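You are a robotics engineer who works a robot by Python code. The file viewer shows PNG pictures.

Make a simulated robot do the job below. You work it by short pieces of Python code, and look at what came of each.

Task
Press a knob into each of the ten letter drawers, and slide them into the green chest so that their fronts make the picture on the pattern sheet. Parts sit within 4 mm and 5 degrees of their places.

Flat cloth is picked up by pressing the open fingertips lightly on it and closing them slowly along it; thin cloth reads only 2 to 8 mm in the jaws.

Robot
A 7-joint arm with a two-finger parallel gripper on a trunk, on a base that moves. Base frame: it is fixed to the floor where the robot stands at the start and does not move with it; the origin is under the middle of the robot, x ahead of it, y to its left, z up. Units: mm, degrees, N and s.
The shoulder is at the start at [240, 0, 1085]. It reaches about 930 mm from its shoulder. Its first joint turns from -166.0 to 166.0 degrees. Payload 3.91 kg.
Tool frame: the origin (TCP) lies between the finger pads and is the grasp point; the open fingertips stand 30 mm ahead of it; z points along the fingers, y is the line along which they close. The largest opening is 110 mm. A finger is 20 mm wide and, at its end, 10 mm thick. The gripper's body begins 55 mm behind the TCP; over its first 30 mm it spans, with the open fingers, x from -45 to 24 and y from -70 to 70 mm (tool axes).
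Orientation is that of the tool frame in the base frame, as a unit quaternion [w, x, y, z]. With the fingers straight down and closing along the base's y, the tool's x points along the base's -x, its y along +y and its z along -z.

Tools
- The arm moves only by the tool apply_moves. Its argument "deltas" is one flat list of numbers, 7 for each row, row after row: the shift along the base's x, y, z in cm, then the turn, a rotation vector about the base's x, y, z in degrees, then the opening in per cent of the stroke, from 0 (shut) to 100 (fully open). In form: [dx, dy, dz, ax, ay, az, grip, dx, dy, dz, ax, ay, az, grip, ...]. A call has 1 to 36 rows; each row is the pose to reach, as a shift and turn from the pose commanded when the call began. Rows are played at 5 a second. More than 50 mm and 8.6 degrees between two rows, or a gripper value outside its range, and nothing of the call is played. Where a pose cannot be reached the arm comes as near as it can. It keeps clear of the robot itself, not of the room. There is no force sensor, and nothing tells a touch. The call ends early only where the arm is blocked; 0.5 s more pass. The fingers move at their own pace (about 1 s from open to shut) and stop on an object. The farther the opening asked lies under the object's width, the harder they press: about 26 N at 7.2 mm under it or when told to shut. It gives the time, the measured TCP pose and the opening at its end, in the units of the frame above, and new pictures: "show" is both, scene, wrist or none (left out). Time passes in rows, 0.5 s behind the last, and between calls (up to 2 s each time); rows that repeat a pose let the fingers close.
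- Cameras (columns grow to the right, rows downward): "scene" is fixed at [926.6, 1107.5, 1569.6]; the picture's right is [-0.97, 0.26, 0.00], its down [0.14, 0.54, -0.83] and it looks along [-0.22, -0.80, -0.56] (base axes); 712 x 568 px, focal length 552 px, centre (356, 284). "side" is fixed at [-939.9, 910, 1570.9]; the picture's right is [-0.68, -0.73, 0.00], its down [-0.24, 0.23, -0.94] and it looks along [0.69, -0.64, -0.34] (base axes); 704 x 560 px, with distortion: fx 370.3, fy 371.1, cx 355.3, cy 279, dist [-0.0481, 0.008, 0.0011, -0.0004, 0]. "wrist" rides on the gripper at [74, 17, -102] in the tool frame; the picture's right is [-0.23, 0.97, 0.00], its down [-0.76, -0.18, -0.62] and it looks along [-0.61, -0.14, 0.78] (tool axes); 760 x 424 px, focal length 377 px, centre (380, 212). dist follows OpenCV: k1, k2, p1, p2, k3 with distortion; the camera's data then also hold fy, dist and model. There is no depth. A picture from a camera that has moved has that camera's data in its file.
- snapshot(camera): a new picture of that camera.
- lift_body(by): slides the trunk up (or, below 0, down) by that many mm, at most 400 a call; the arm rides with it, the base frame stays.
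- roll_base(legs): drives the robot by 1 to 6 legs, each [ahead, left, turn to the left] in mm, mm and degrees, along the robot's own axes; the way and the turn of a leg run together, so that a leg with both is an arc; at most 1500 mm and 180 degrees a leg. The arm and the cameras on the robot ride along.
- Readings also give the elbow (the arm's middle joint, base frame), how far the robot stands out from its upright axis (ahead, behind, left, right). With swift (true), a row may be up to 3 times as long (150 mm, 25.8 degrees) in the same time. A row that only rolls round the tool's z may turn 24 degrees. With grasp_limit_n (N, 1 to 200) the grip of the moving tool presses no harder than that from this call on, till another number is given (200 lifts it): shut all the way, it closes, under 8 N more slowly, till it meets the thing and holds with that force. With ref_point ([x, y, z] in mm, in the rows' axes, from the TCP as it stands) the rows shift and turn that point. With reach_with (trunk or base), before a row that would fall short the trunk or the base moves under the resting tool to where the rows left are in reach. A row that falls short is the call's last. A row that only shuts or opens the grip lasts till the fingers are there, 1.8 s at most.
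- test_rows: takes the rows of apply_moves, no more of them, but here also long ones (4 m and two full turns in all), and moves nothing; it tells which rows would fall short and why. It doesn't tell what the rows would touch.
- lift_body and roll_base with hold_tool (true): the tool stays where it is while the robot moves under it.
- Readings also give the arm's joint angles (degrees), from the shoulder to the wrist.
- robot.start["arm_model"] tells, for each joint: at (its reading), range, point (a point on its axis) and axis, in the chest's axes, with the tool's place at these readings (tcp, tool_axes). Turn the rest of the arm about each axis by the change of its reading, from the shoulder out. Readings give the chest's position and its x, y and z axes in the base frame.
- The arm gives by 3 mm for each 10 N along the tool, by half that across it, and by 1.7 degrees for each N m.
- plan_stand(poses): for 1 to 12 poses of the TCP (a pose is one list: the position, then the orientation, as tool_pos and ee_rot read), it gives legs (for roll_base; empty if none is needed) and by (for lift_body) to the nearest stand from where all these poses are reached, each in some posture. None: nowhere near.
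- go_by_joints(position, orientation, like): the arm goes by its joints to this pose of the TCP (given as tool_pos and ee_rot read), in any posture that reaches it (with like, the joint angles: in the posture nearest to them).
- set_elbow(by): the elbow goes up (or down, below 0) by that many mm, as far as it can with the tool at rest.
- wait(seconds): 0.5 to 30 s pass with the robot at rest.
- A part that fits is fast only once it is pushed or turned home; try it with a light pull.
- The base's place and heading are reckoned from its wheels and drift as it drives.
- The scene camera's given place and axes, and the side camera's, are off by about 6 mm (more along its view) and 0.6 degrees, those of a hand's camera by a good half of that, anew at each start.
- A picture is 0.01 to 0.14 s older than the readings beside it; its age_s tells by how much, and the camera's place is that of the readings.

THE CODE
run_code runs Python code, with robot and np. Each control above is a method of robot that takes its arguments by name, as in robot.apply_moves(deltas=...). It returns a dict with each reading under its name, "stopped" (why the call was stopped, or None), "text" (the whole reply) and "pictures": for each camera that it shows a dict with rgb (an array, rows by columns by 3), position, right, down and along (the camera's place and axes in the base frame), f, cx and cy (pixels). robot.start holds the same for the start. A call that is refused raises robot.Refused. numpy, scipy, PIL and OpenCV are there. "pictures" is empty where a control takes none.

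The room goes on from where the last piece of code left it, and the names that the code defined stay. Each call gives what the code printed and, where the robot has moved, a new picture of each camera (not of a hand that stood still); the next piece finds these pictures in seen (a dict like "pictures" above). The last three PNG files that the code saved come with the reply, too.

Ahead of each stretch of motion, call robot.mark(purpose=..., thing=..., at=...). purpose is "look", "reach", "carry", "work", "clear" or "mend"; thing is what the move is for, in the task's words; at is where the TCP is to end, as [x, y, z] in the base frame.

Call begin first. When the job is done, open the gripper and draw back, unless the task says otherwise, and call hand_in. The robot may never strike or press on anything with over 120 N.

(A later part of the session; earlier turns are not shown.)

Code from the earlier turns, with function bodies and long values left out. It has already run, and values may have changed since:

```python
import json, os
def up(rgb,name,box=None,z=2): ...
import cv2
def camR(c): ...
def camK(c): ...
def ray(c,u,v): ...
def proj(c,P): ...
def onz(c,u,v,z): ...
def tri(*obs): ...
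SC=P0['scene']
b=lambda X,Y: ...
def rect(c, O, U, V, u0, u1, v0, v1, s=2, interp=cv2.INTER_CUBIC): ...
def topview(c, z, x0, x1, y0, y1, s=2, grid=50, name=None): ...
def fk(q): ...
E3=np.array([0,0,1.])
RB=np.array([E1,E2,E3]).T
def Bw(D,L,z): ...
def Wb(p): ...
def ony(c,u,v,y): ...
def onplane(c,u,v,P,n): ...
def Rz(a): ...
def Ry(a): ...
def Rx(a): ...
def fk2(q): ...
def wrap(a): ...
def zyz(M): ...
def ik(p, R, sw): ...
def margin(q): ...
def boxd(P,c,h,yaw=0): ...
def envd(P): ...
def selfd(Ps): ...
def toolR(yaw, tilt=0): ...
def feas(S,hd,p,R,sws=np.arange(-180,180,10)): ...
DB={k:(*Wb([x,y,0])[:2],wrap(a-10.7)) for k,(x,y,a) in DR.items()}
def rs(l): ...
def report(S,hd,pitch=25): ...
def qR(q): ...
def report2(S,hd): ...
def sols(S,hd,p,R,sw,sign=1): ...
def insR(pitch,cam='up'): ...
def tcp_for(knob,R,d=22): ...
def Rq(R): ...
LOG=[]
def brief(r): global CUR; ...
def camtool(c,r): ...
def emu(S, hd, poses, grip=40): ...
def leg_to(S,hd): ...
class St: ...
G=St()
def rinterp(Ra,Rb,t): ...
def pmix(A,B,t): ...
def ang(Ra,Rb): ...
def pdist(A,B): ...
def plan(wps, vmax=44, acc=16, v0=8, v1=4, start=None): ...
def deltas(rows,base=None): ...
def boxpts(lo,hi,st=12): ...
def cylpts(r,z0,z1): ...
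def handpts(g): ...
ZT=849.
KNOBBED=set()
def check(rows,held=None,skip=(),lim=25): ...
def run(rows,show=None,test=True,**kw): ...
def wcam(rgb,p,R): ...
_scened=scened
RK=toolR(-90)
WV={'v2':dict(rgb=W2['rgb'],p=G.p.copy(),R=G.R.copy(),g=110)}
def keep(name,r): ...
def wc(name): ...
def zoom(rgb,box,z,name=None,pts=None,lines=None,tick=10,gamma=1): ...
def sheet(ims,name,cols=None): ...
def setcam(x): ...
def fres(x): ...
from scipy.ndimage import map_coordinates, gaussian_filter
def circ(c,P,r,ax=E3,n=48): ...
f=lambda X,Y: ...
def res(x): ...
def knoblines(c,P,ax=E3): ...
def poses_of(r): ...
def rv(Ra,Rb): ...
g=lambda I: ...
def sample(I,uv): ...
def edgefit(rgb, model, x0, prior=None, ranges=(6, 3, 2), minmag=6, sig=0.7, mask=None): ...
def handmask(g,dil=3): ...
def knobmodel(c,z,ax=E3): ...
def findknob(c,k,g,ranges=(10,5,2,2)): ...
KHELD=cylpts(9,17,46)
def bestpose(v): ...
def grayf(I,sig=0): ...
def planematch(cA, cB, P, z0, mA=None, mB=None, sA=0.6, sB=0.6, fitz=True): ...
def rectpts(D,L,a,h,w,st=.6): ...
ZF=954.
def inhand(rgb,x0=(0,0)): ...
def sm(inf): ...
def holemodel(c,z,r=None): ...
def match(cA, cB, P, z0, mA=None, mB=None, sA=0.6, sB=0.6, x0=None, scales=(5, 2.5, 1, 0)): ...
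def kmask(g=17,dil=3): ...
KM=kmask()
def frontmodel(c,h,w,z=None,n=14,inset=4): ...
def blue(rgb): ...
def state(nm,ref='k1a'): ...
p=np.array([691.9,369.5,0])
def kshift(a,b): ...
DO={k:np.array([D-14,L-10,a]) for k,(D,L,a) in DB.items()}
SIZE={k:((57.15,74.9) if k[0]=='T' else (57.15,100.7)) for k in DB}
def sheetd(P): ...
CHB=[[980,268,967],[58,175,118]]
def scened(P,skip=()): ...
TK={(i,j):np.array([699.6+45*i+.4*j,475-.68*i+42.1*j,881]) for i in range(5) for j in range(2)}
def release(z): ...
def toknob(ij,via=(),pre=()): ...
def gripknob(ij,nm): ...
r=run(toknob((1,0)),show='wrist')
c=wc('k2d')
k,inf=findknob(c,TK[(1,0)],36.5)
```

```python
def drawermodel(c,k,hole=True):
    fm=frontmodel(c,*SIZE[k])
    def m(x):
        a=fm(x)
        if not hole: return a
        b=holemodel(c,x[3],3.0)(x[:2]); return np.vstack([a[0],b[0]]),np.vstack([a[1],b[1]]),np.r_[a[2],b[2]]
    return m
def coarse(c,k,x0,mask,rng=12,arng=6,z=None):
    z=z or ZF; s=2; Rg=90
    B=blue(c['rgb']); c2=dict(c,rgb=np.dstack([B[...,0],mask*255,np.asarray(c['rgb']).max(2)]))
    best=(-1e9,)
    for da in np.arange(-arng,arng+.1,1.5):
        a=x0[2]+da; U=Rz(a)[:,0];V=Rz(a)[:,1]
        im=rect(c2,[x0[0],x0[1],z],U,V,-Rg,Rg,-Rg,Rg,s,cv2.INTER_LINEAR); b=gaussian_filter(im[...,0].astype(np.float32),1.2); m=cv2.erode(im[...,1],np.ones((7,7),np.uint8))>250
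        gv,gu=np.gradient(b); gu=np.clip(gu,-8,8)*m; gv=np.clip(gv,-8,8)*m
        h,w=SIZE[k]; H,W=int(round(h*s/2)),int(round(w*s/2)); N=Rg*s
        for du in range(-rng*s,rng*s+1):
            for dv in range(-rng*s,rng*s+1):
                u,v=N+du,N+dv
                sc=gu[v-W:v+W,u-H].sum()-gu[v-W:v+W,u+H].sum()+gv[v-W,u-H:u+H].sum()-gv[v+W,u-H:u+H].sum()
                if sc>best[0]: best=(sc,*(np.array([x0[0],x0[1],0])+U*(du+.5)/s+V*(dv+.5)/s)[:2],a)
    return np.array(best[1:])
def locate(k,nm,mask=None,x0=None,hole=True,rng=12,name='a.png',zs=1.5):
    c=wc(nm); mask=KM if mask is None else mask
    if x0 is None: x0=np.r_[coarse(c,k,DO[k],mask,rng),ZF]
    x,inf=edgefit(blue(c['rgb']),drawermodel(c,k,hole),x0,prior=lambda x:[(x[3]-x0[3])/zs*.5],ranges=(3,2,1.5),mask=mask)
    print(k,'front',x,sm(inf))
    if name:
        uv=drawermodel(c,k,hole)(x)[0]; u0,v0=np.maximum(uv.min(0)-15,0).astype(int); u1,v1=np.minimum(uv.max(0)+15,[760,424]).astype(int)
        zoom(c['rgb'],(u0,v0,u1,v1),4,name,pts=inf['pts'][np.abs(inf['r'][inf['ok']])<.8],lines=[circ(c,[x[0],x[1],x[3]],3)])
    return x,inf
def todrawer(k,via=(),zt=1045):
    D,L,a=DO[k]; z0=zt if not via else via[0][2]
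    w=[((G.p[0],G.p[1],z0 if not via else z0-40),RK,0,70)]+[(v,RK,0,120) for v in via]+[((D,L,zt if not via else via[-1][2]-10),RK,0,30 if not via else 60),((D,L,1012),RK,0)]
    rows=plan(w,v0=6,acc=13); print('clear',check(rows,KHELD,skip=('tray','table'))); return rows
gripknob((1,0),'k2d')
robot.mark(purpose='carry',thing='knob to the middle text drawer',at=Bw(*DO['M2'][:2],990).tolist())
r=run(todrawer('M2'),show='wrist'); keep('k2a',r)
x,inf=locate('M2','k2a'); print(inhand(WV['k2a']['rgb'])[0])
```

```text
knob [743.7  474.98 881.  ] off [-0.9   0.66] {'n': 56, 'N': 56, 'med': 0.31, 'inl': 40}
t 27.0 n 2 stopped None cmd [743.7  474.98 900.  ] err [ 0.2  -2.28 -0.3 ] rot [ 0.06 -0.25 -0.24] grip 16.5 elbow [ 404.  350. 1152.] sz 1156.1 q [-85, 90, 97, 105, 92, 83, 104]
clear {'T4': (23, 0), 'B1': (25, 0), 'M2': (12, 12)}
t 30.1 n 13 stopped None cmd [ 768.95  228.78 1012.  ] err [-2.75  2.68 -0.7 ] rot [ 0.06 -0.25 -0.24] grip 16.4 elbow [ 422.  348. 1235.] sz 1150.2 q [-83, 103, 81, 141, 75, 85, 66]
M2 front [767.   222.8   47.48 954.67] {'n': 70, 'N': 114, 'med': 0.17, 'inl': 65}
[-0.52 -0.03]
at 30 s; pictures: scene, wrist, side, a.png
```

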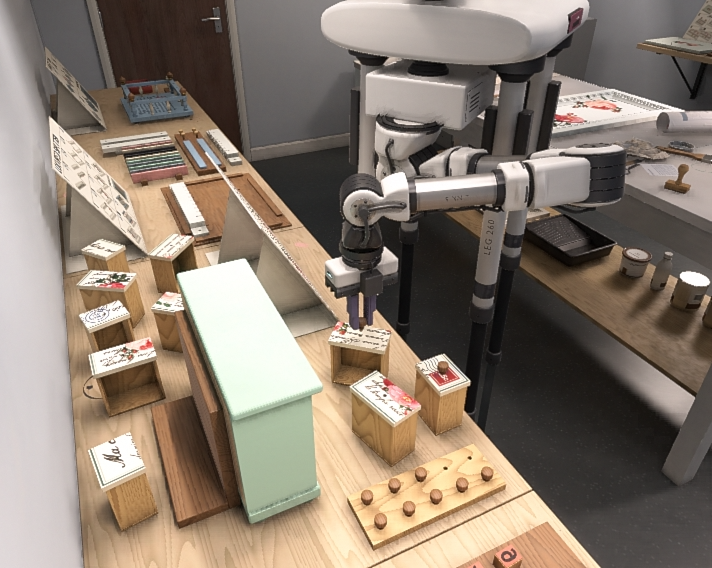

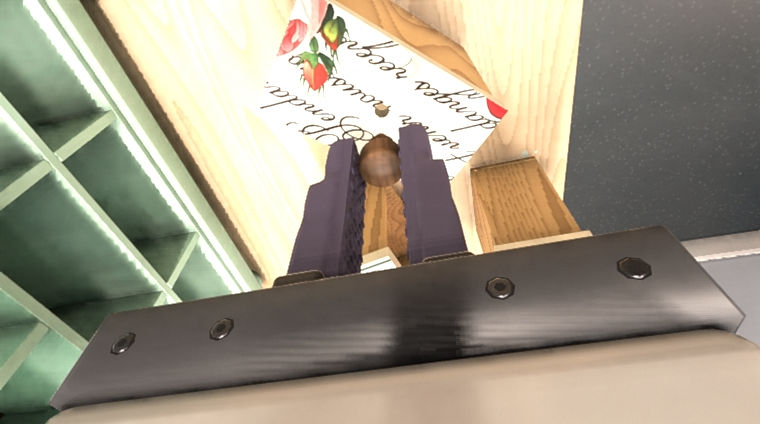

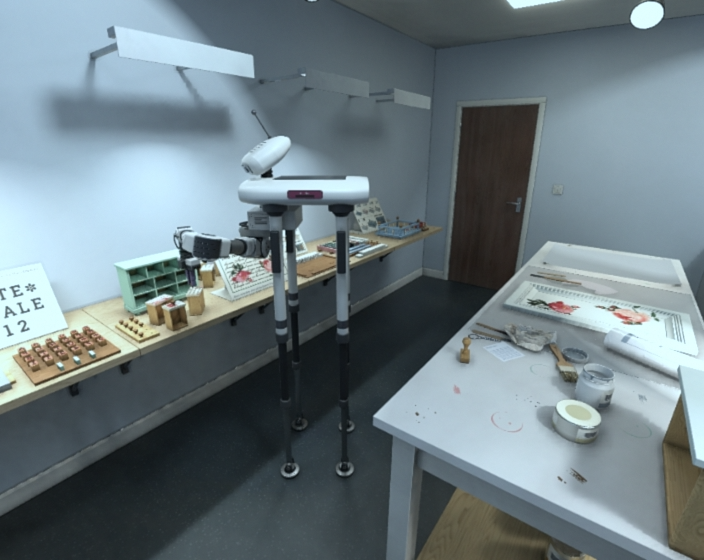

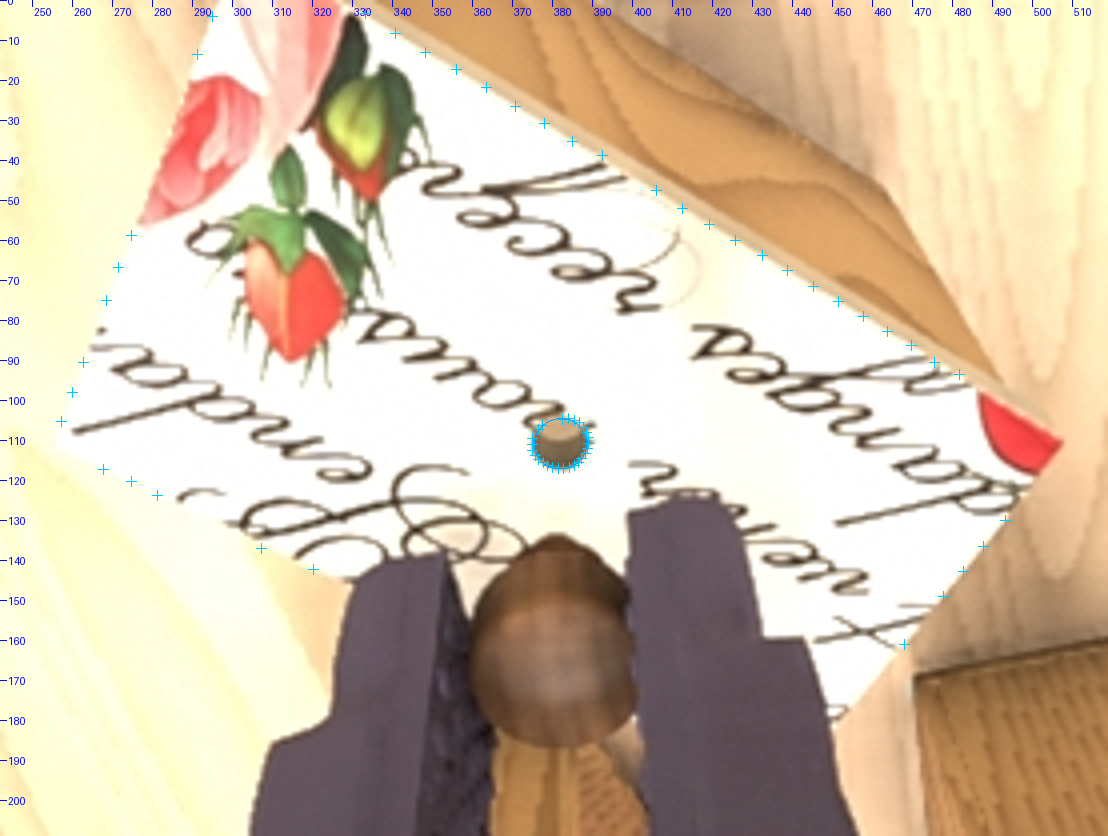

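```python
SEAT=35.2
def rel(k,nm,ref,x,x0=None):
    d,e,n,T=match(wc(ref),wc(nm),rectpts(x[0],x[1],x[2],SIZE[k][0]-4,SIZE[k][1]-4),x[3],KM,KM,x0=x0)
    h=T([x[0],x[1],x[3]]); return h,d,e
def enter(k,tag,x,kx):
    off=RK@[kx[0],kx[1],0]
    p=np.array([x[0],x[1],x[3]+SEAT+11])-off
    r=run(plan([(p,RK,0)],vmax=10,v0=5,v1=3),show='wrist'); keep(tag+'b',r)
    h,d,e=rel(k,tag+'b',tag+'a',x); print(' over hole: off',h[:2]-(G.p+off)[:2],'gap',G.p[2]-h[2]-SEAT,'match',d,e); assert e<.5 and np.linalg.norm(h[:2]-(G.p+off)[:2])<3
    robot.mark(purpose='work',thing='press the knob into drawer '+NAME[k],at=Bw(h[0],h[1],h[2]+SEAT).tolist())
    q=np.array([h[0],h[1],h[2]+SEAT])-off
    r=run([(q+[0,0,z],RK,0) for z in (9,6.5,4,2)],show='wrist'); keep(tag+'c',r)
    h2,d,e=rel(k,tag+'c',tag+'a',x); gap=G.p[2]-h2[2]-SEAT
    print(' entered: off',h2[:2]-(G.p+off)[:2],'gap',gap,'match',d,e,'knob',inhand(WV[tag+'c']['rgb'],kx)[0])
    return h2,gap
def press(k,tag,x,h2):
    q=G.p.copy(); z=h2[2]+SEAT
    r=run([(np.array([q[0],q[1],z+dz]),RK,0) for dz in (-.5,-3,-5.5)],show='wrist'); keep(tag+'p',r)
    h3,d,e=rel(k,tag+'p',tag+'a',x,x0=[0,0,-5,0]); gap=G.p[2]-h3[2]-SEAT; print(' pressed: gap',gap,'overtravel',h2[2]-h3[2],'match',d,e)
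    DO[k]=np.array([h3[0],h3[1],x[2]+d[3]]); KNOBBED.add(k)
    sheet([zoom(WV[tag+n]['rgb'],(340,105,425,200),4.5,gamma=.7) for n in 'abcp'],'b.png')
    return z
NAME={'T1':'"Ma c"','T2':'"here am"','T3':'with the postmark','T4':'with the stamp','M1':'with the leaves','M2':'with text and buds','M3':'with the pale rose','B1':'with the red rose','B2':'with the bottom text','B3':'with the pale petals'}
h2,gap=enter('M2','k2',x,[-.25,0])
if gap<3.3: z=press('M2','k2',x,h2)
```

```text
t 31.0 n 3 stopped None cmd [ 767.    222.55 1000.87] err [-1.39 -0.64 -0.47] rot [ 0.06 -0.25 -0.15] grip 16.4 elbow [ 428.  347. 1234.] sz 1150.2 q [-82, 103, 82, 143, 77, 84, 64]
 over hole: off [-0.6   2.61] gap 11.52738474201901 match [-0.6   2.61 -0.53 -0.03] 0.23
t 32.1 n 4 stopped None cmd [766.4  225.16 991.34] err [-1.15  1.3   0.06] rot [ 0.06 -0.25 -0.15] grip 16.4 elbow [ 425.  353. 1230.] sz 1150.2 q [-82, 102, 84, 143, 78, 84, 64]
 entered: off [-0.2   0.15] gap 2.0026319289922156 match [-0.8   2.76 -0.53 -0.26] 0.39 knob [-0.48  0.07]
t 33.0 n 3 stopped None cmd [766.4  225.16 983.84] err [-0.85  0.74  5.96] rot [ 0.38 -0.28 -0.15] grip 16.5 elbow [ 427.  353. 1227.] sz 1150.4 q [-82, 102, 85, 143, 79, 83, 64]
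 pressed: gap -0.13323292424941258 overtravel 5.366767075750545 match [-0.74  2.44 -5.9  -0.37] 0.34
at 33 s; pictures: scene, wrist, side, b.png
```

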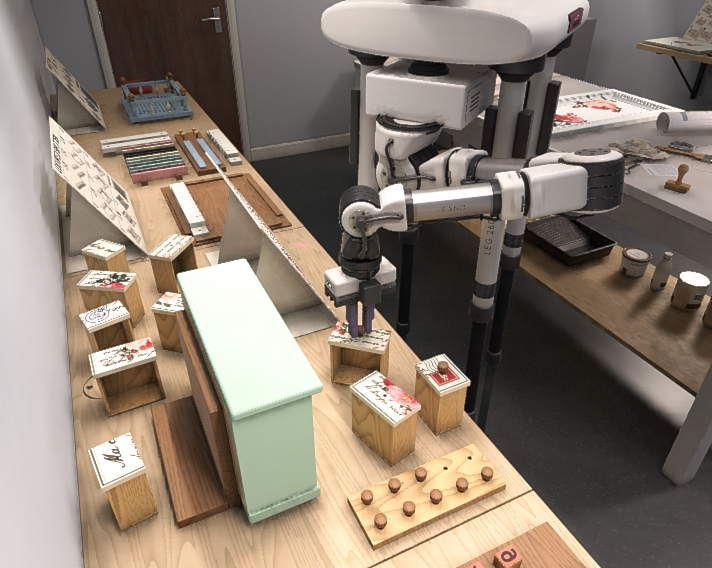

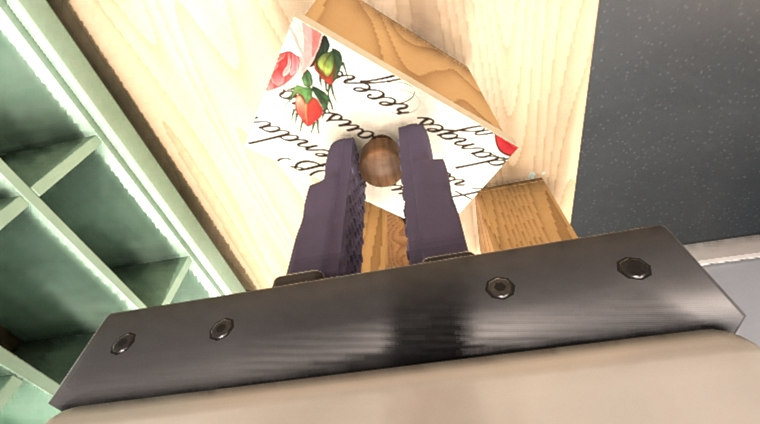

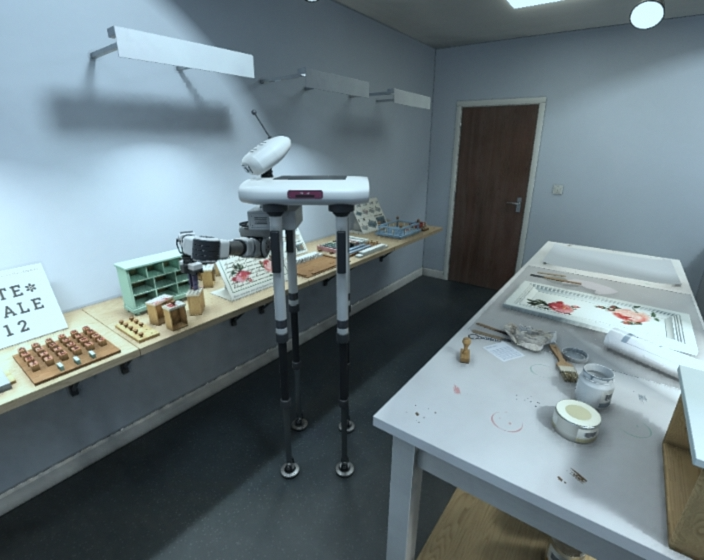

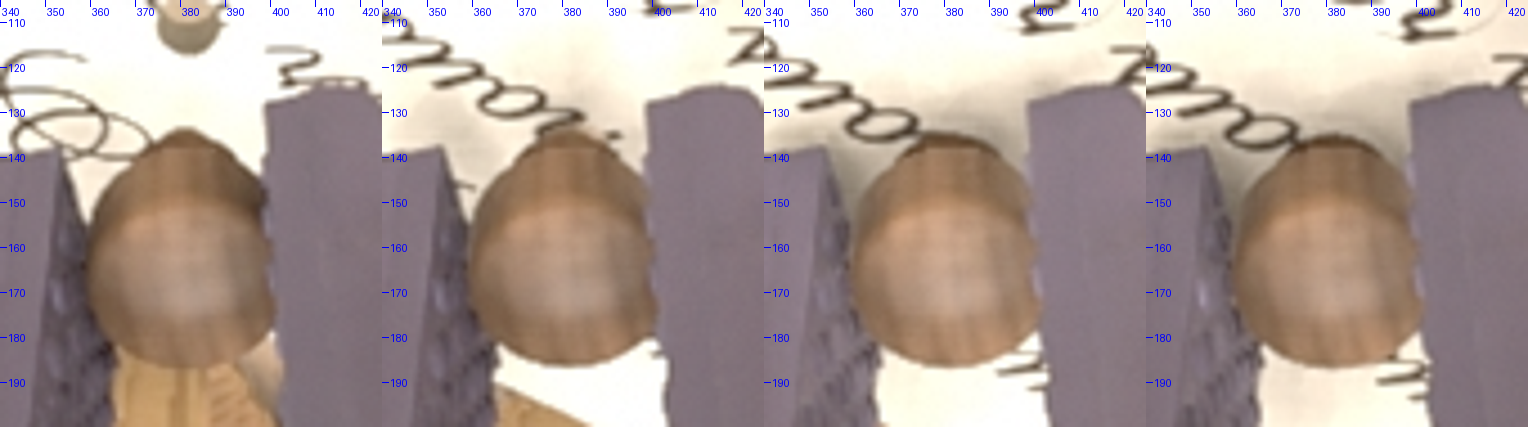

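```python
def letgo(k,z):
    robot.mark(purpose='clear',thing='drawer '+NAME[k],at=Bw(G.p[0],G.p[1],z).tolist())
    return run(release(z))
def fetch(ij,tag,via=()):
    robot.mark(purpose='reach',thing='next knob',at=Bw(*TK[ij][:2],900).tolist())
    r=run(toknob(ij,via),show='wrist'); keep(tag+'d',r); gripknob(ij,tag+'d')
def armclear(r=None):
    r=r or CUR; S=Wb(np.array(r['chest position'])+100*np.array(r['chest axes'][0])); E=Wb(r['elbow']); W=Wb(r['tool_pos'])-205*(RB.T@qR(r['ee_rot']))[:,2]
    t=np.linspace(0,1,25)[:,None]; o={}
    for nm,P,rad in(('upper',S+(E-S)*t,45),('elbow',E[None],72),('fore',E+(W-E)*t,48)):
        d=scened(P); k=min(d,key=d.get); o[nm]=(k,round(d[k]-rad))
    n=(W-S)/np.linalg.norm(W-S); u=E3-n*n[2]; u/=np.linalg.norm(u); v=np.cross(n,u)
    return o,'swivel',round(float(np.degrees(np.arctan2((E-S)@v,(E-S)@u)))),'dist',round(float(np.linalg.norm(W-S))),S.round()
letgo('M2',z); fetch((2,0),'k3')
robot.mark(purpose='carry',thing='knob to the drawer '+NAME['M3'],at=Bw(*DO['M3'][:2],990).tolist())
D,L,a=DO['M3']
rows=plan([((G.p[0],G.p[1],1110),RK,0,110),((905,350,1175),RK,0,120),((D,L,1165),RK,0,60),((D,L,1110),RK,0)],v0=6,acc=13); print(check(rows,KHELD,skip=('tray','table')))
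r=run(rows,show='wrist'); keep('k3v',r); print(armclear())
```

```text
t 33.9 n 2 stopped None cmd [766.4  225.16 989.34] err [ 0.46 -0.94  0.46] rot [ 0.07 -0.09 -0.15] grip 35.9 elbow [ 427.  353. 1227.] sz 1150.1 q [-82, 102, 84, 143, 78, 84, 64]
clear {'M2': (10, 0), 'tray': (6, 10), 'B1': (20, 10)}
t 36.8 n 13 stopped None cmd [789.6  473.64 900.5 ] err [ 0.17 -0.55 -0.9 ] rot [-0.1  -0.23 -0.15] grip 35.9 elbow [ 447.  367. 1156.] sz 1150.2 q [-78, 91, 98, 101, 90, 82, 102]
knob [788.92 473.85 881.  ] off [-0.68  0.21] {'n': 56, 'N': 56, 'med': 0.25, 'inl': 47}
t 37.6 n 1 stopped None cmd [789.6  473.64 900.5 ] err [ 0.09 -0.43 -0.9 ] rot [-0.1  -0.23 -0.15] grip 16.5 elbow [ 447.  367. 1156.] sz 1150.2 q [-78, 91, 98, 101, 90, 82, 102]
{'B1': (21, 0)}
t 42.4 n 22 stopped None cmd [1150.8   100.66 1110.  ] err [-0.08  0.65  0.2 ] rot [ 0.06 -0.25 -0.15] grip 0.1 elbow [ 819.  241. 1271.] sz 1150.4 q [-10, 110, 91, 72, 71, 95, 62]
({'upper': ('sheet', 163), 'elbow': ('chest', 141), 'fore': ('wall', 51)}, 'swivel', -78, 'dist', 623, array([ 554.,   21., 1150.]))
at 42 s; pictures: scene, wrist, side
```

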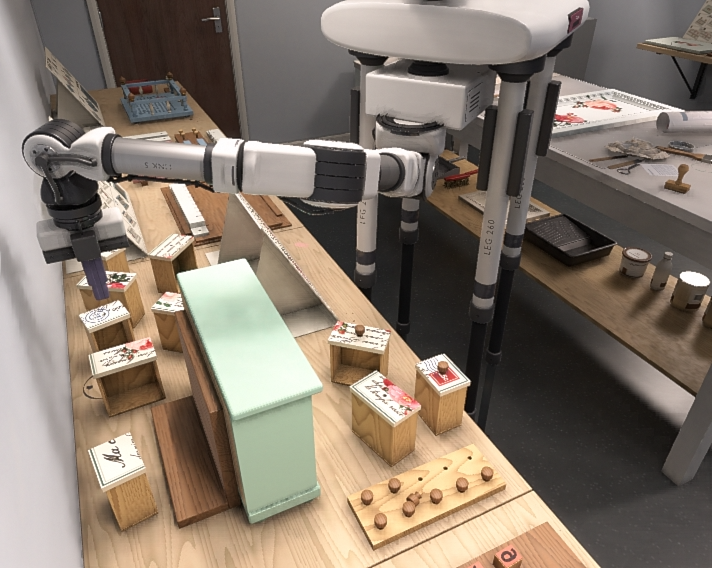

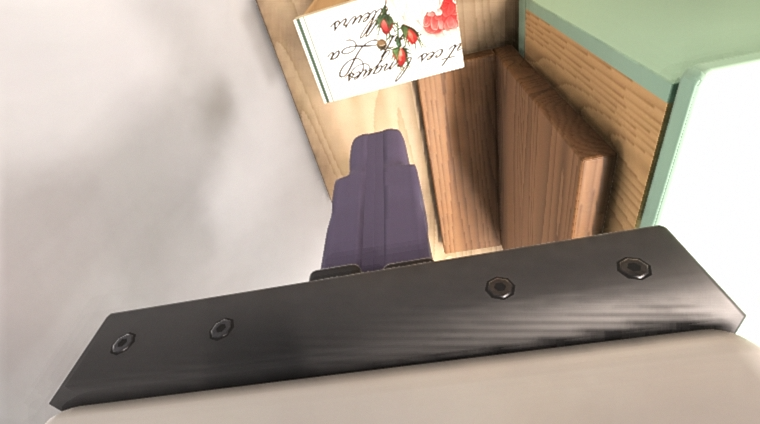

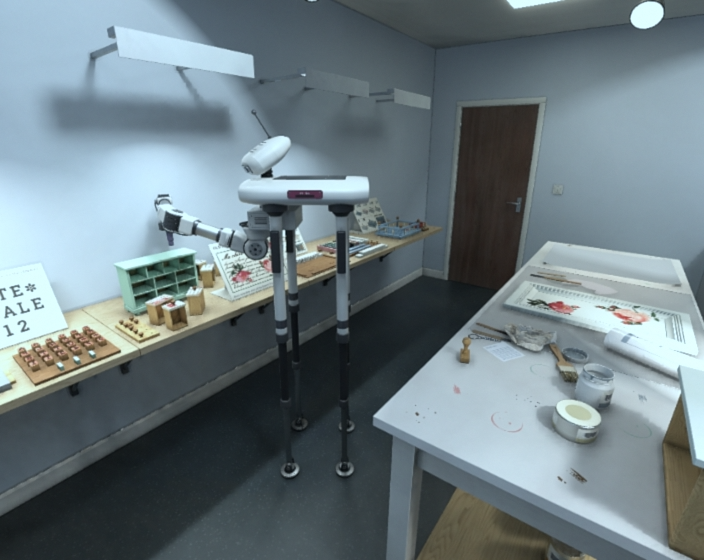

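```python
up(seen['scene']['rgb'],'a.png',(345,440,515,550),9)
zoom(WV['k3d']['rgb'],(200,60,560,300),4,'b.png',lines=knoblines(wc('k3d'),[788.92,473.85,881]))
for row in rows[:8]: print(row[0],row[2])
print(LOG[-2]['text']); print(LOG[-1]['text'])
```

```text
[789.6  473.64 906.24] 0.0
[789.6  473.64 924.43] 0.0
[789.6  473.64 955.07] 0.0
[789.6  473.64 997.19] 0.0
[ 791.71  471.38 1039.15] 0.0
[ 799.98  462.52 1079.36] 0.0
[ 816.3   445.04 1113.77] 0.0
[ 839.77  419.89 1137.74] 0.0
t: 37.6
tool_pos: [688.1, 611.6, 899.6]
ee_rot: [-0.001, 0.769, -0.639, 0.002]
grip_width: 16.5
joint angles: [-77.9, 91.3, 97.5, 101.1, 90.1, 82.2, 101.9]
elbow: [371.0, 443.6, 1155.7]
joints allow a turn about the tool's z of: [70.0, -270.0]
trunk travel left (down, up): [-664.0, 18.0]
robot x, y, heading: [371.9, -53.0, 45.8]
stands out: [752.0, 340.0, 408.0, 340.0]
chest position: [471.0, 52.2, 1150.2]
chest axes: [[0.7003, 0.7139, 0.0], [-0.7139, 0.7003, 0.0], [0.0, 0.0, 1.0]]
t: 42.4
tool_pos: [1111.9, 313.2, 1110.2]
ee_rot: [-0.002, 0.769, -0.639, 0.001]
grip_width: 0.1
joint angles: [-10.5, 109.6, 90.6, 72.2, 71.1, 95.2, 62.5]
elbow: [760.5, 388.7, 1271.3]
joints allow a turn about the tool's z of: [110.0, -240.0]
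trunk travel left (down, up): [-664.0, 18.0]
robot x, y, heading: [371.9, -53.0, 45.7]
stands out: [835.0, 340.0, 340.0, 349.0]
chest position: [470.9, 52.2, 1150.4]
chest axes: [[0.7003, 0.7139, 0.0], [-0.7139, 0.7003, 0.0], [0.0, 0.0, 1.0]]
at 42 s; pictures: a.png, b.png
```

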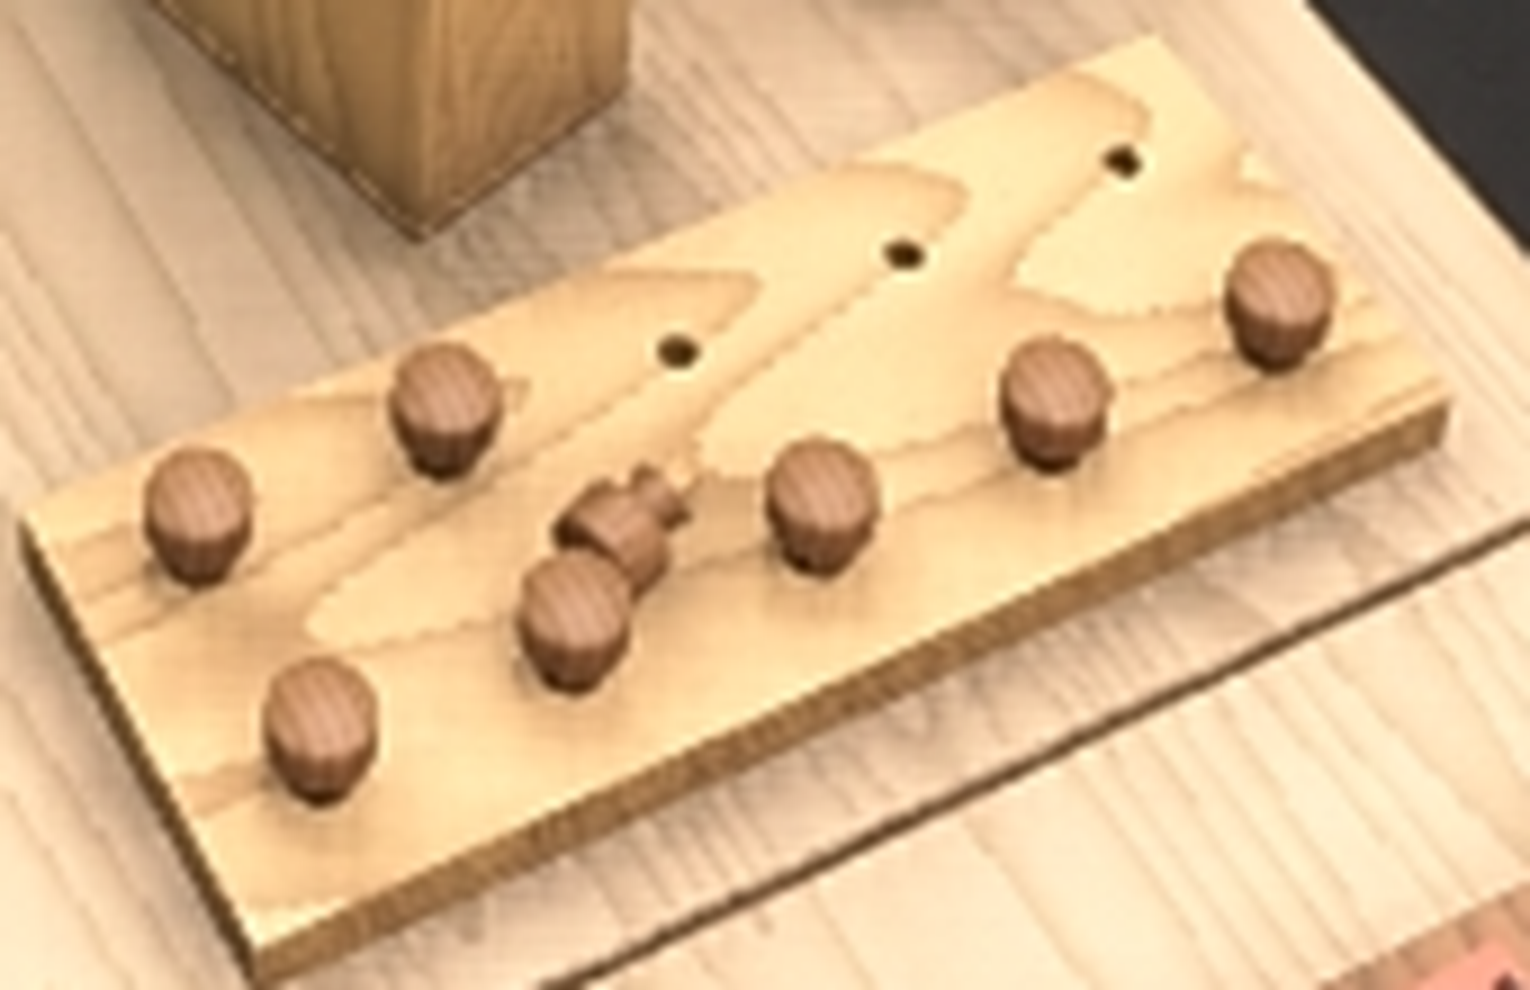

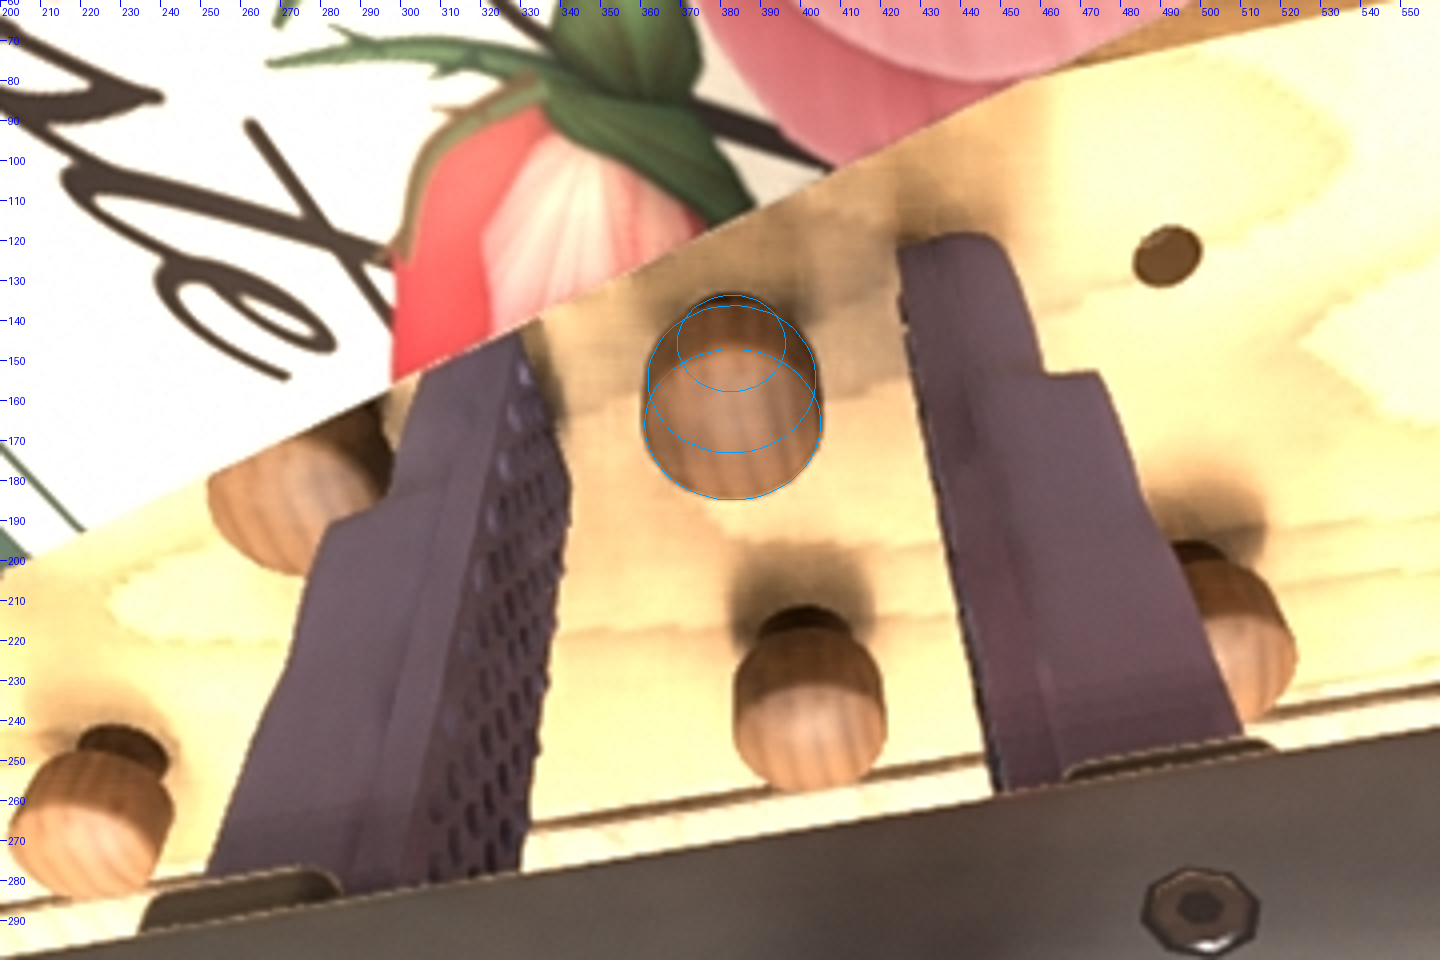

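```python
A=grayf(SC['rgb']).astype(np.float32);B=grayf(seen['scene']['rgb']).astype(np.float32)
def shift(A,B,box):
    a=A[box[1]:box[3],box[0]:box[2]];b=B[box[1]:box[3],box[0]:box[2]]; M=np.eye(2,3,dtype=np.float32)
    cc,M=cv2.findTransformECC(a,b,M,cv2.MOTION_TRANSLATION,(3,100,1e-6),None,1); return M[:,2].round(2).tolist(),round(cc,3)
for nm,b in dict(trayL=(345,488,392,548),trayR=(455,470,510,505),B1=(352,372,420,430),chest=(225,385,325,425),M3=(88,338,160,380)).items(): print(nm,shift(A,B,b))
d=np.abs(A-B*A.mean()/B.mean()); up(np.clip(np.repeat(np.abs(A-B)[...,None],3,2)*4,0,255),'a.png',(320,310,520,560),5)
print(os.listdir('pics')[:50])
```

```text
trayL ([-0.029999999329447746, -0.019999999552965164], 0.997)
trayR ([0.019999999552965164, -0.0], 0.998)
B1 ([0.07999999821186066, 0.05000000074505806], 0.98)
chest ([0.029999999329447746, 0.11999999731779099], 0.986)
M3 ([0.029999999329447746, -0.009999999776482582], 0.997)
['001_scene.png', '060_side.png', '020_scene.png', '076_wrist.png', '055_side.json', '036_side.json', '029_wrist.png', '036_scene.png', '033_side.png', '007_wrist.png', '032_wrist.json', '033_wrist.json', '076_side.png', '049_wrist.json', '050_wrist.json', '060_wrist.png', '019_scene.json', '020_wrist.png', '041_wrist.json', '023_scene.png', '042_side.png', '067_wrist.png', '000_scene.png', '071_wrist.json', '044_wrist.json', '042_scene.png', '036_wrist.png', '067_scene.png', '076_scene.json', '039_scene.png', '076_side.json', '060_scene.png', '033_wrist.png', '066_wrist.png', '036_scene.json', '018_side.png', '042_wrist.png', '030_scene.json', '007_scene.png', '071_wrist.png', '038_wrist.json', '004_side.json', '004_wrist.json', '064_wrist.png', '060_scene.json', '020_scene.json', '007_wrist.json', '000_wrist.json', '033_scene.png', '000_scene.json']
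at 42 s; pictures: a.png
```

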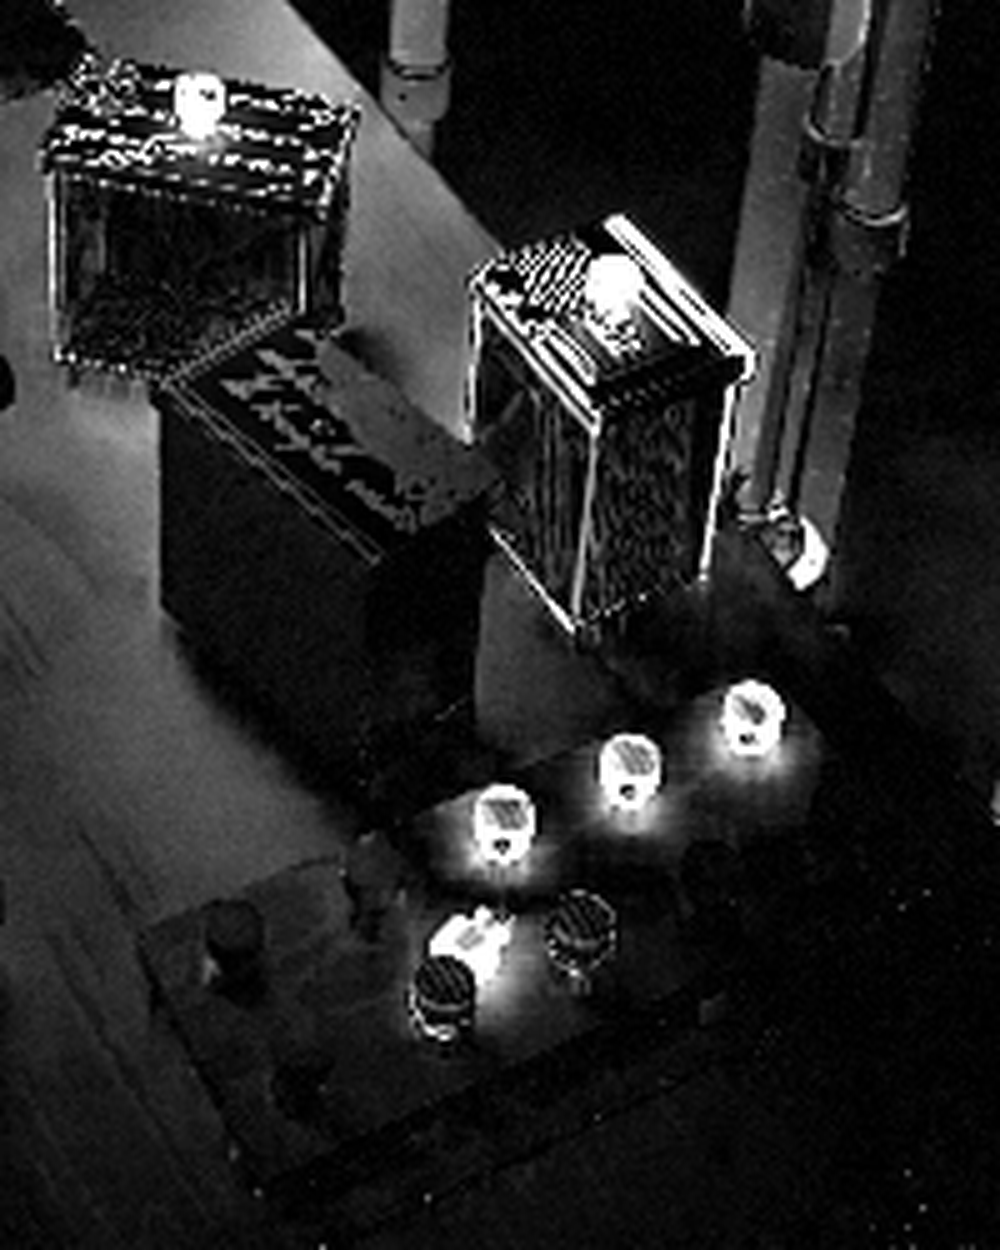

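```python
x,inf=locate('M3','k3v',mask=handmask(0),rng=25,name='b.png'); DO['M3']=x[:3].copy(); print(np.array(DB['M3']))
robot.mark(purpose='mend',thing='back for another knob after one slipped out',at=Bw(*TK[(3,0)][:2],899).tolist())
ZG=898.5
def toknob(ij,via=(),R=None,zg=None):
    k=TK[ij]; R=RK if R is None else R
    zt=1030 if not via else via[0][2]
    w=[((G.p[0],G.p[1],zt),G.R,33,40 if not via else 70)]+[(v,R,33,120) for v in via]+[((k[0],k[1],1030 if not via else via[-1][2]-60),R,33,60 if not via else 100),((k[0],k[1],zg or ZG),R,33)]
    rows=plan(w); print('clear',check(rows[2:],skip=('table',)))
    return rows
r=run(toknob((3,0),via=[(905,350,1175)]),show='wrist'); keep('k3d',r); print(armclear())
c=wc('k3d'); k,inf=findknob(c,TK[(3,0)],36.5); print(k,G.p,sm(inf))
zoom(c['rgb'],(260,100,560,290),5,'a.png',lines=knoblines(c,k))
```

```text
M3 front [1147.6    91.15   91.57  956.12] {'n': 92, 'N': 114, 'med': 0.17, 'inl': 88}
[1164.8   110.66   92.3 ]
clear {'tray': (4, 18), 'B1': (19, 18)}
t 47.0 n 21 stopped None cmd [834.6  472.96 898.5 ] err [-0.8   1.58  1.3 ] rot [-0.1  -0.23 -0.24] grip 36.5 elbow [ 489.  377. 1139.] sz 1147.7 q [-71, 89, 95, 96, 92, 85, 100]
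({'upper': ('T4', 203), 'elbow': ('T4', 181), 'fore': ('chest', 49)}, 'swivel', -87, 'dist', 534, array([ 555.,   21., 1148.]))
[834.41 469.34 881.  ] [834.6  472.96 898.5 ] {'n': 56, 'N': 56, 'med': 0.3, 'inl': 37}
at 47 s; pictures: scene, wrist, side, b.png, a.png
```

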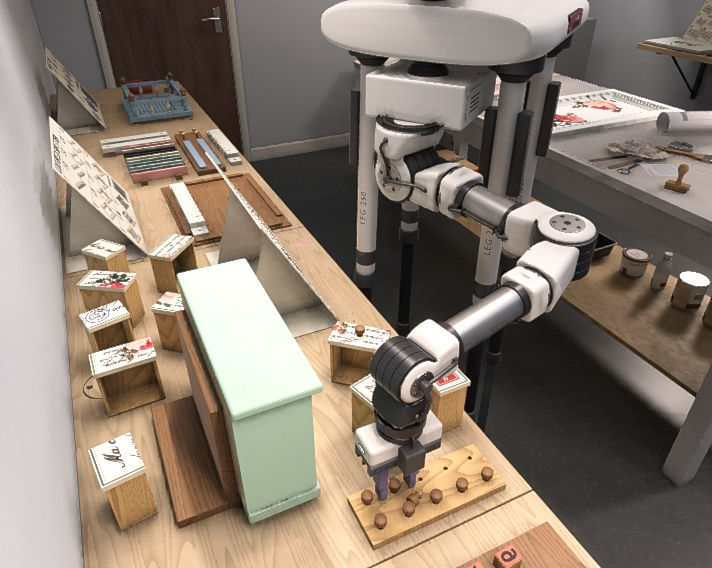

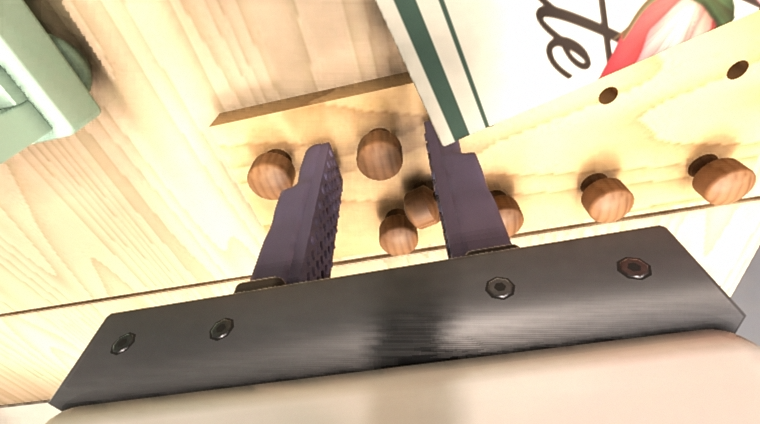

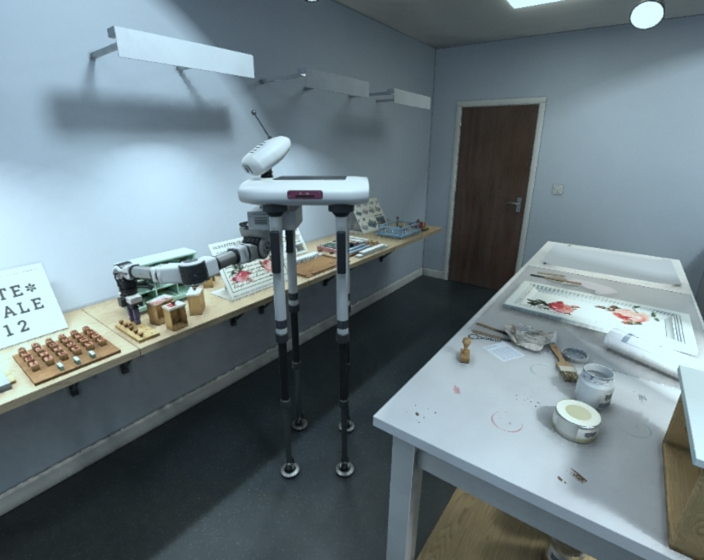

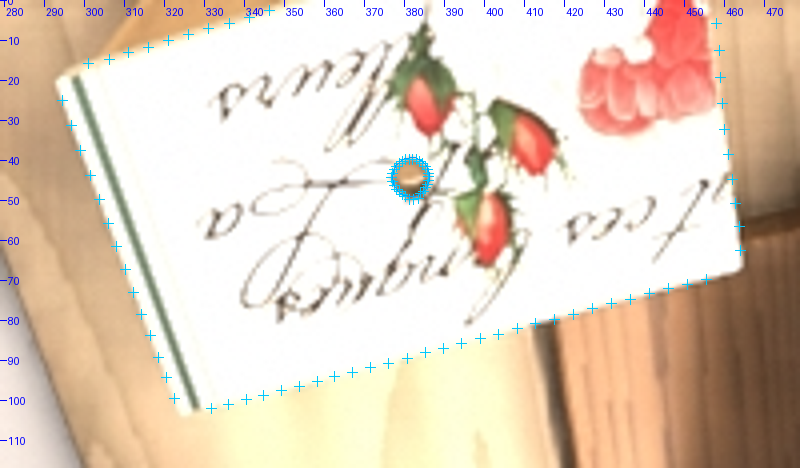

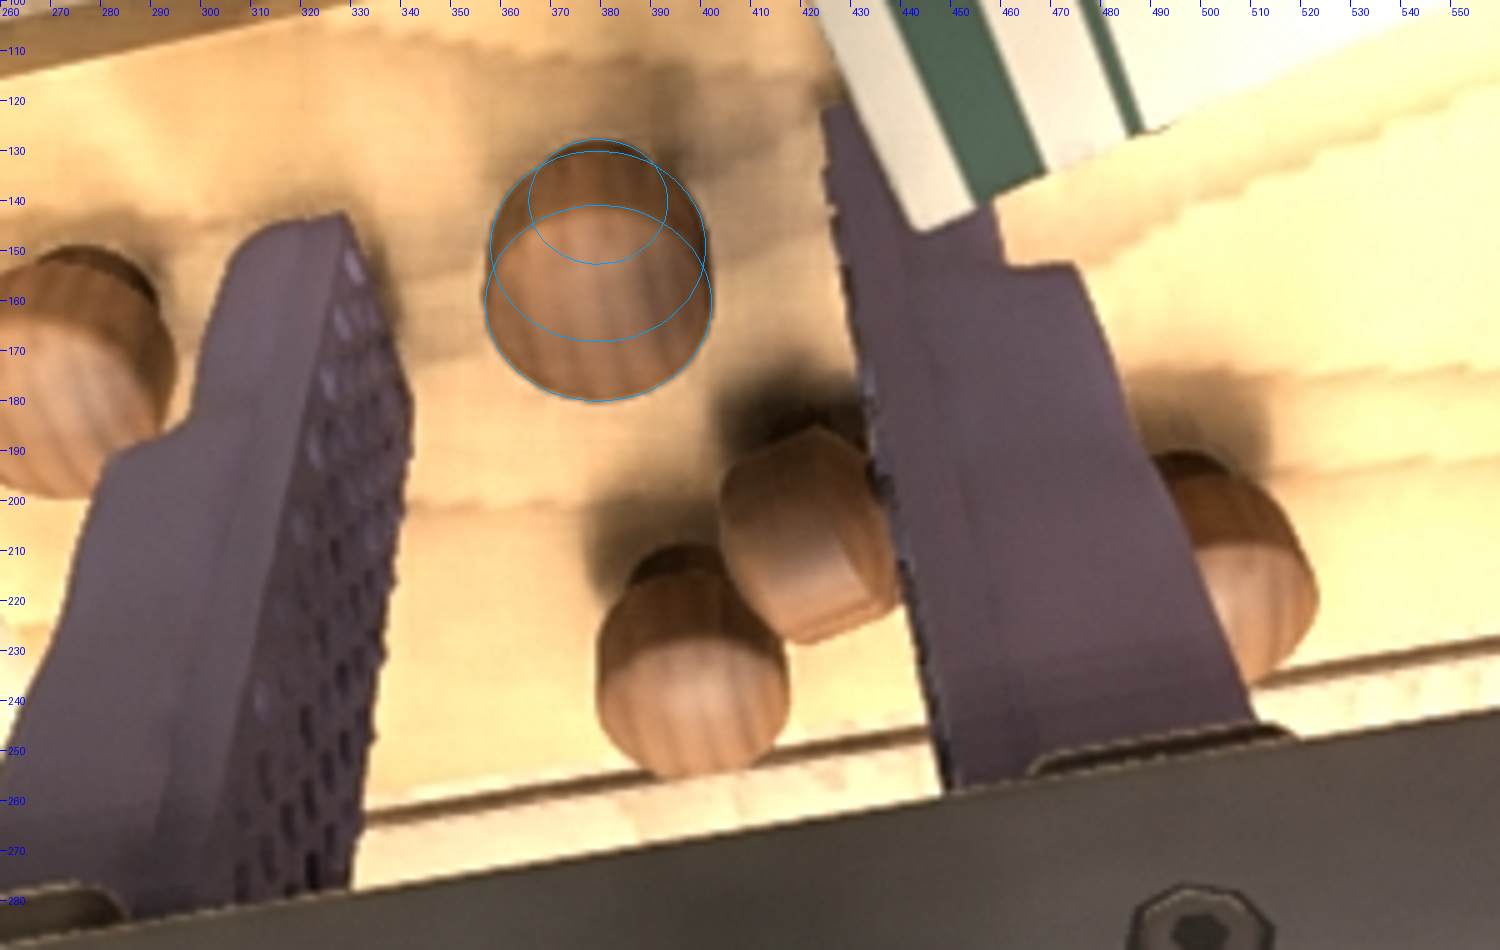

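```python
GR={(i,j):np.array([700.45+44.72*i+.35*j,474.3-.72*i+42.25*j,881]) for i in range(5) for j in range(2)}
GONE={(0,0),(1,0),(2,0)}
def trayfit(nm,ij,g=36.5,skip=(),name=None):
    c=wc(nm); mask=handmask(g)
    k,inf=findknob(c,TK[ij],g); d0=k-GR[ij]
    # hide what drawer B1 covers
    m=mask.astype(np.uint8); D,L,a=DO['B1']; cs=np.array([[sx*31,sy*53,z] for sx in(1,-1) for sy in(1,-1) for z in(ZF,ZF-8)])@Rz(a).T+[D,L,0]
    q=(cs-c['position'])@c['along']
    if q.min()>3: cv2.fillConvexPoly(m,cv2.convexHull(np.clip(proj(c,cs),-5000,5000).astype(np.int32)),0)
    def model(x):
        o=[]
        for key,P in GR.items():
            if key in skip: continue
            Q=P+x
            o.append(holemodel(c,Q[2]-16.5,3.2)(Q[:2]) if key in GONE else knobmodel(c,Q[2])(Q[:2]))
        return [np.concatenate([a[i] for a in o]) for i in range(3)]
    x,inf=edgefit(c['rgb'],model,d0,prior=lambda x:[x[2]/3],ranges=(4,2,1.5),mask=m>0,minmag=10)
    k,inf2=findknob(c,GR[ij]+x,g,(2,1.5))
    if name: zoom(c['rgb'],(0,40,760,310),2,name,pts=inf['pts'])
    print('tray',x,sm(inf),'knob',k,'off',k[:2]-G.p[:2],sm(inf2)); return k,inf2
for nm,ij,gone in(('k1d',(0,0),set()),('k2d',(1,0),{(0,0)})):
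    GONE=gone; trayfit(nm,ij)
GONE={(0,0),(1,0),(2,0)}
k,inf=trayfit('k3d',(3,0),name='b.png')
def gripknob(ij,k,tag):
    assert np.linalg.norm(k[:2]-G.p[:2])<6 and abs(k[2]-881)<3
    p=np.array([k[0],k[1],k[2]+17.5]); R=G.R
    r=run([(p,R,29.),(p,R,0.)],show='wrist'); keep(tag+'g',r); assert 15<r['grip_width']<18
    GONE.add(ij)
    return p
p=gripknob((3,0),k,'k3')
robot.mark(purpose='carry',thing='knob to the drawer '+NAME['M3'],at=Bw(*DO['M3'][:2],990).tolist())
r=run([(p+[0,0,z],RK,0) for z in (2,5,9,14)],show='wrist'); keep('k3l',r)
sheet([zoom(WV[n]['rgb'],(340,105,425,200),7,gamma=.7) for n in ('k3g','k3l')],'a.png')
```

```text
tray [ 0.14  0.12 -0.22] {'n': 410, 'N': 560, 'med': 0.36, 'inl': 329} knob [700.46 474.31 880.78] off [-134.14    1.35] {'n': 55, 'N': 56, 'med': 0.33, 'inl': 49}
tray [-1.39  1.75 -0.42] {'n': 355, 'N': 534, 'med': 0.41, 'inl': 259} knob [743.76 475.27 880.58] off [-90.84   2.31] {'n': 55, 'N': 56, 'med': 0.29, 'inl': 43}
tray [-0.16 -2.23 -0.62] {'n': 274, 'N': 482, 'med': 0.53, 'inl': 176} knob [834.52 469.76 880.38] off [-0.08 -3.2 ] {'n': 54, 'N': 56, 'med': 0.3, 'inl': 38}
t 47.9 n 2 stopped None cmd [834.52 469.76 897.88] err [-0.49  1.68  2.02] rot [-0.1  -0.23 -0.24] grip 16.5 elbow [ 486.  377. 1137.] sz 1147.6 q [-72, 89, 95, 96, 92, 85, 100]
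t 49.1 n 4 stopped None cmd [834.52 469.76 911.88] err [-0.64 -0.73  0.22] rot [-0.1  -0.23 -0.24] grip 16.5 elbow [ 482.  379. 1144.] sz 1147.7 q [-72, 90, 94, 97, 91, 86, 100]
at 49 s; pictures: scene, wrist, side, b.png, a.png
```

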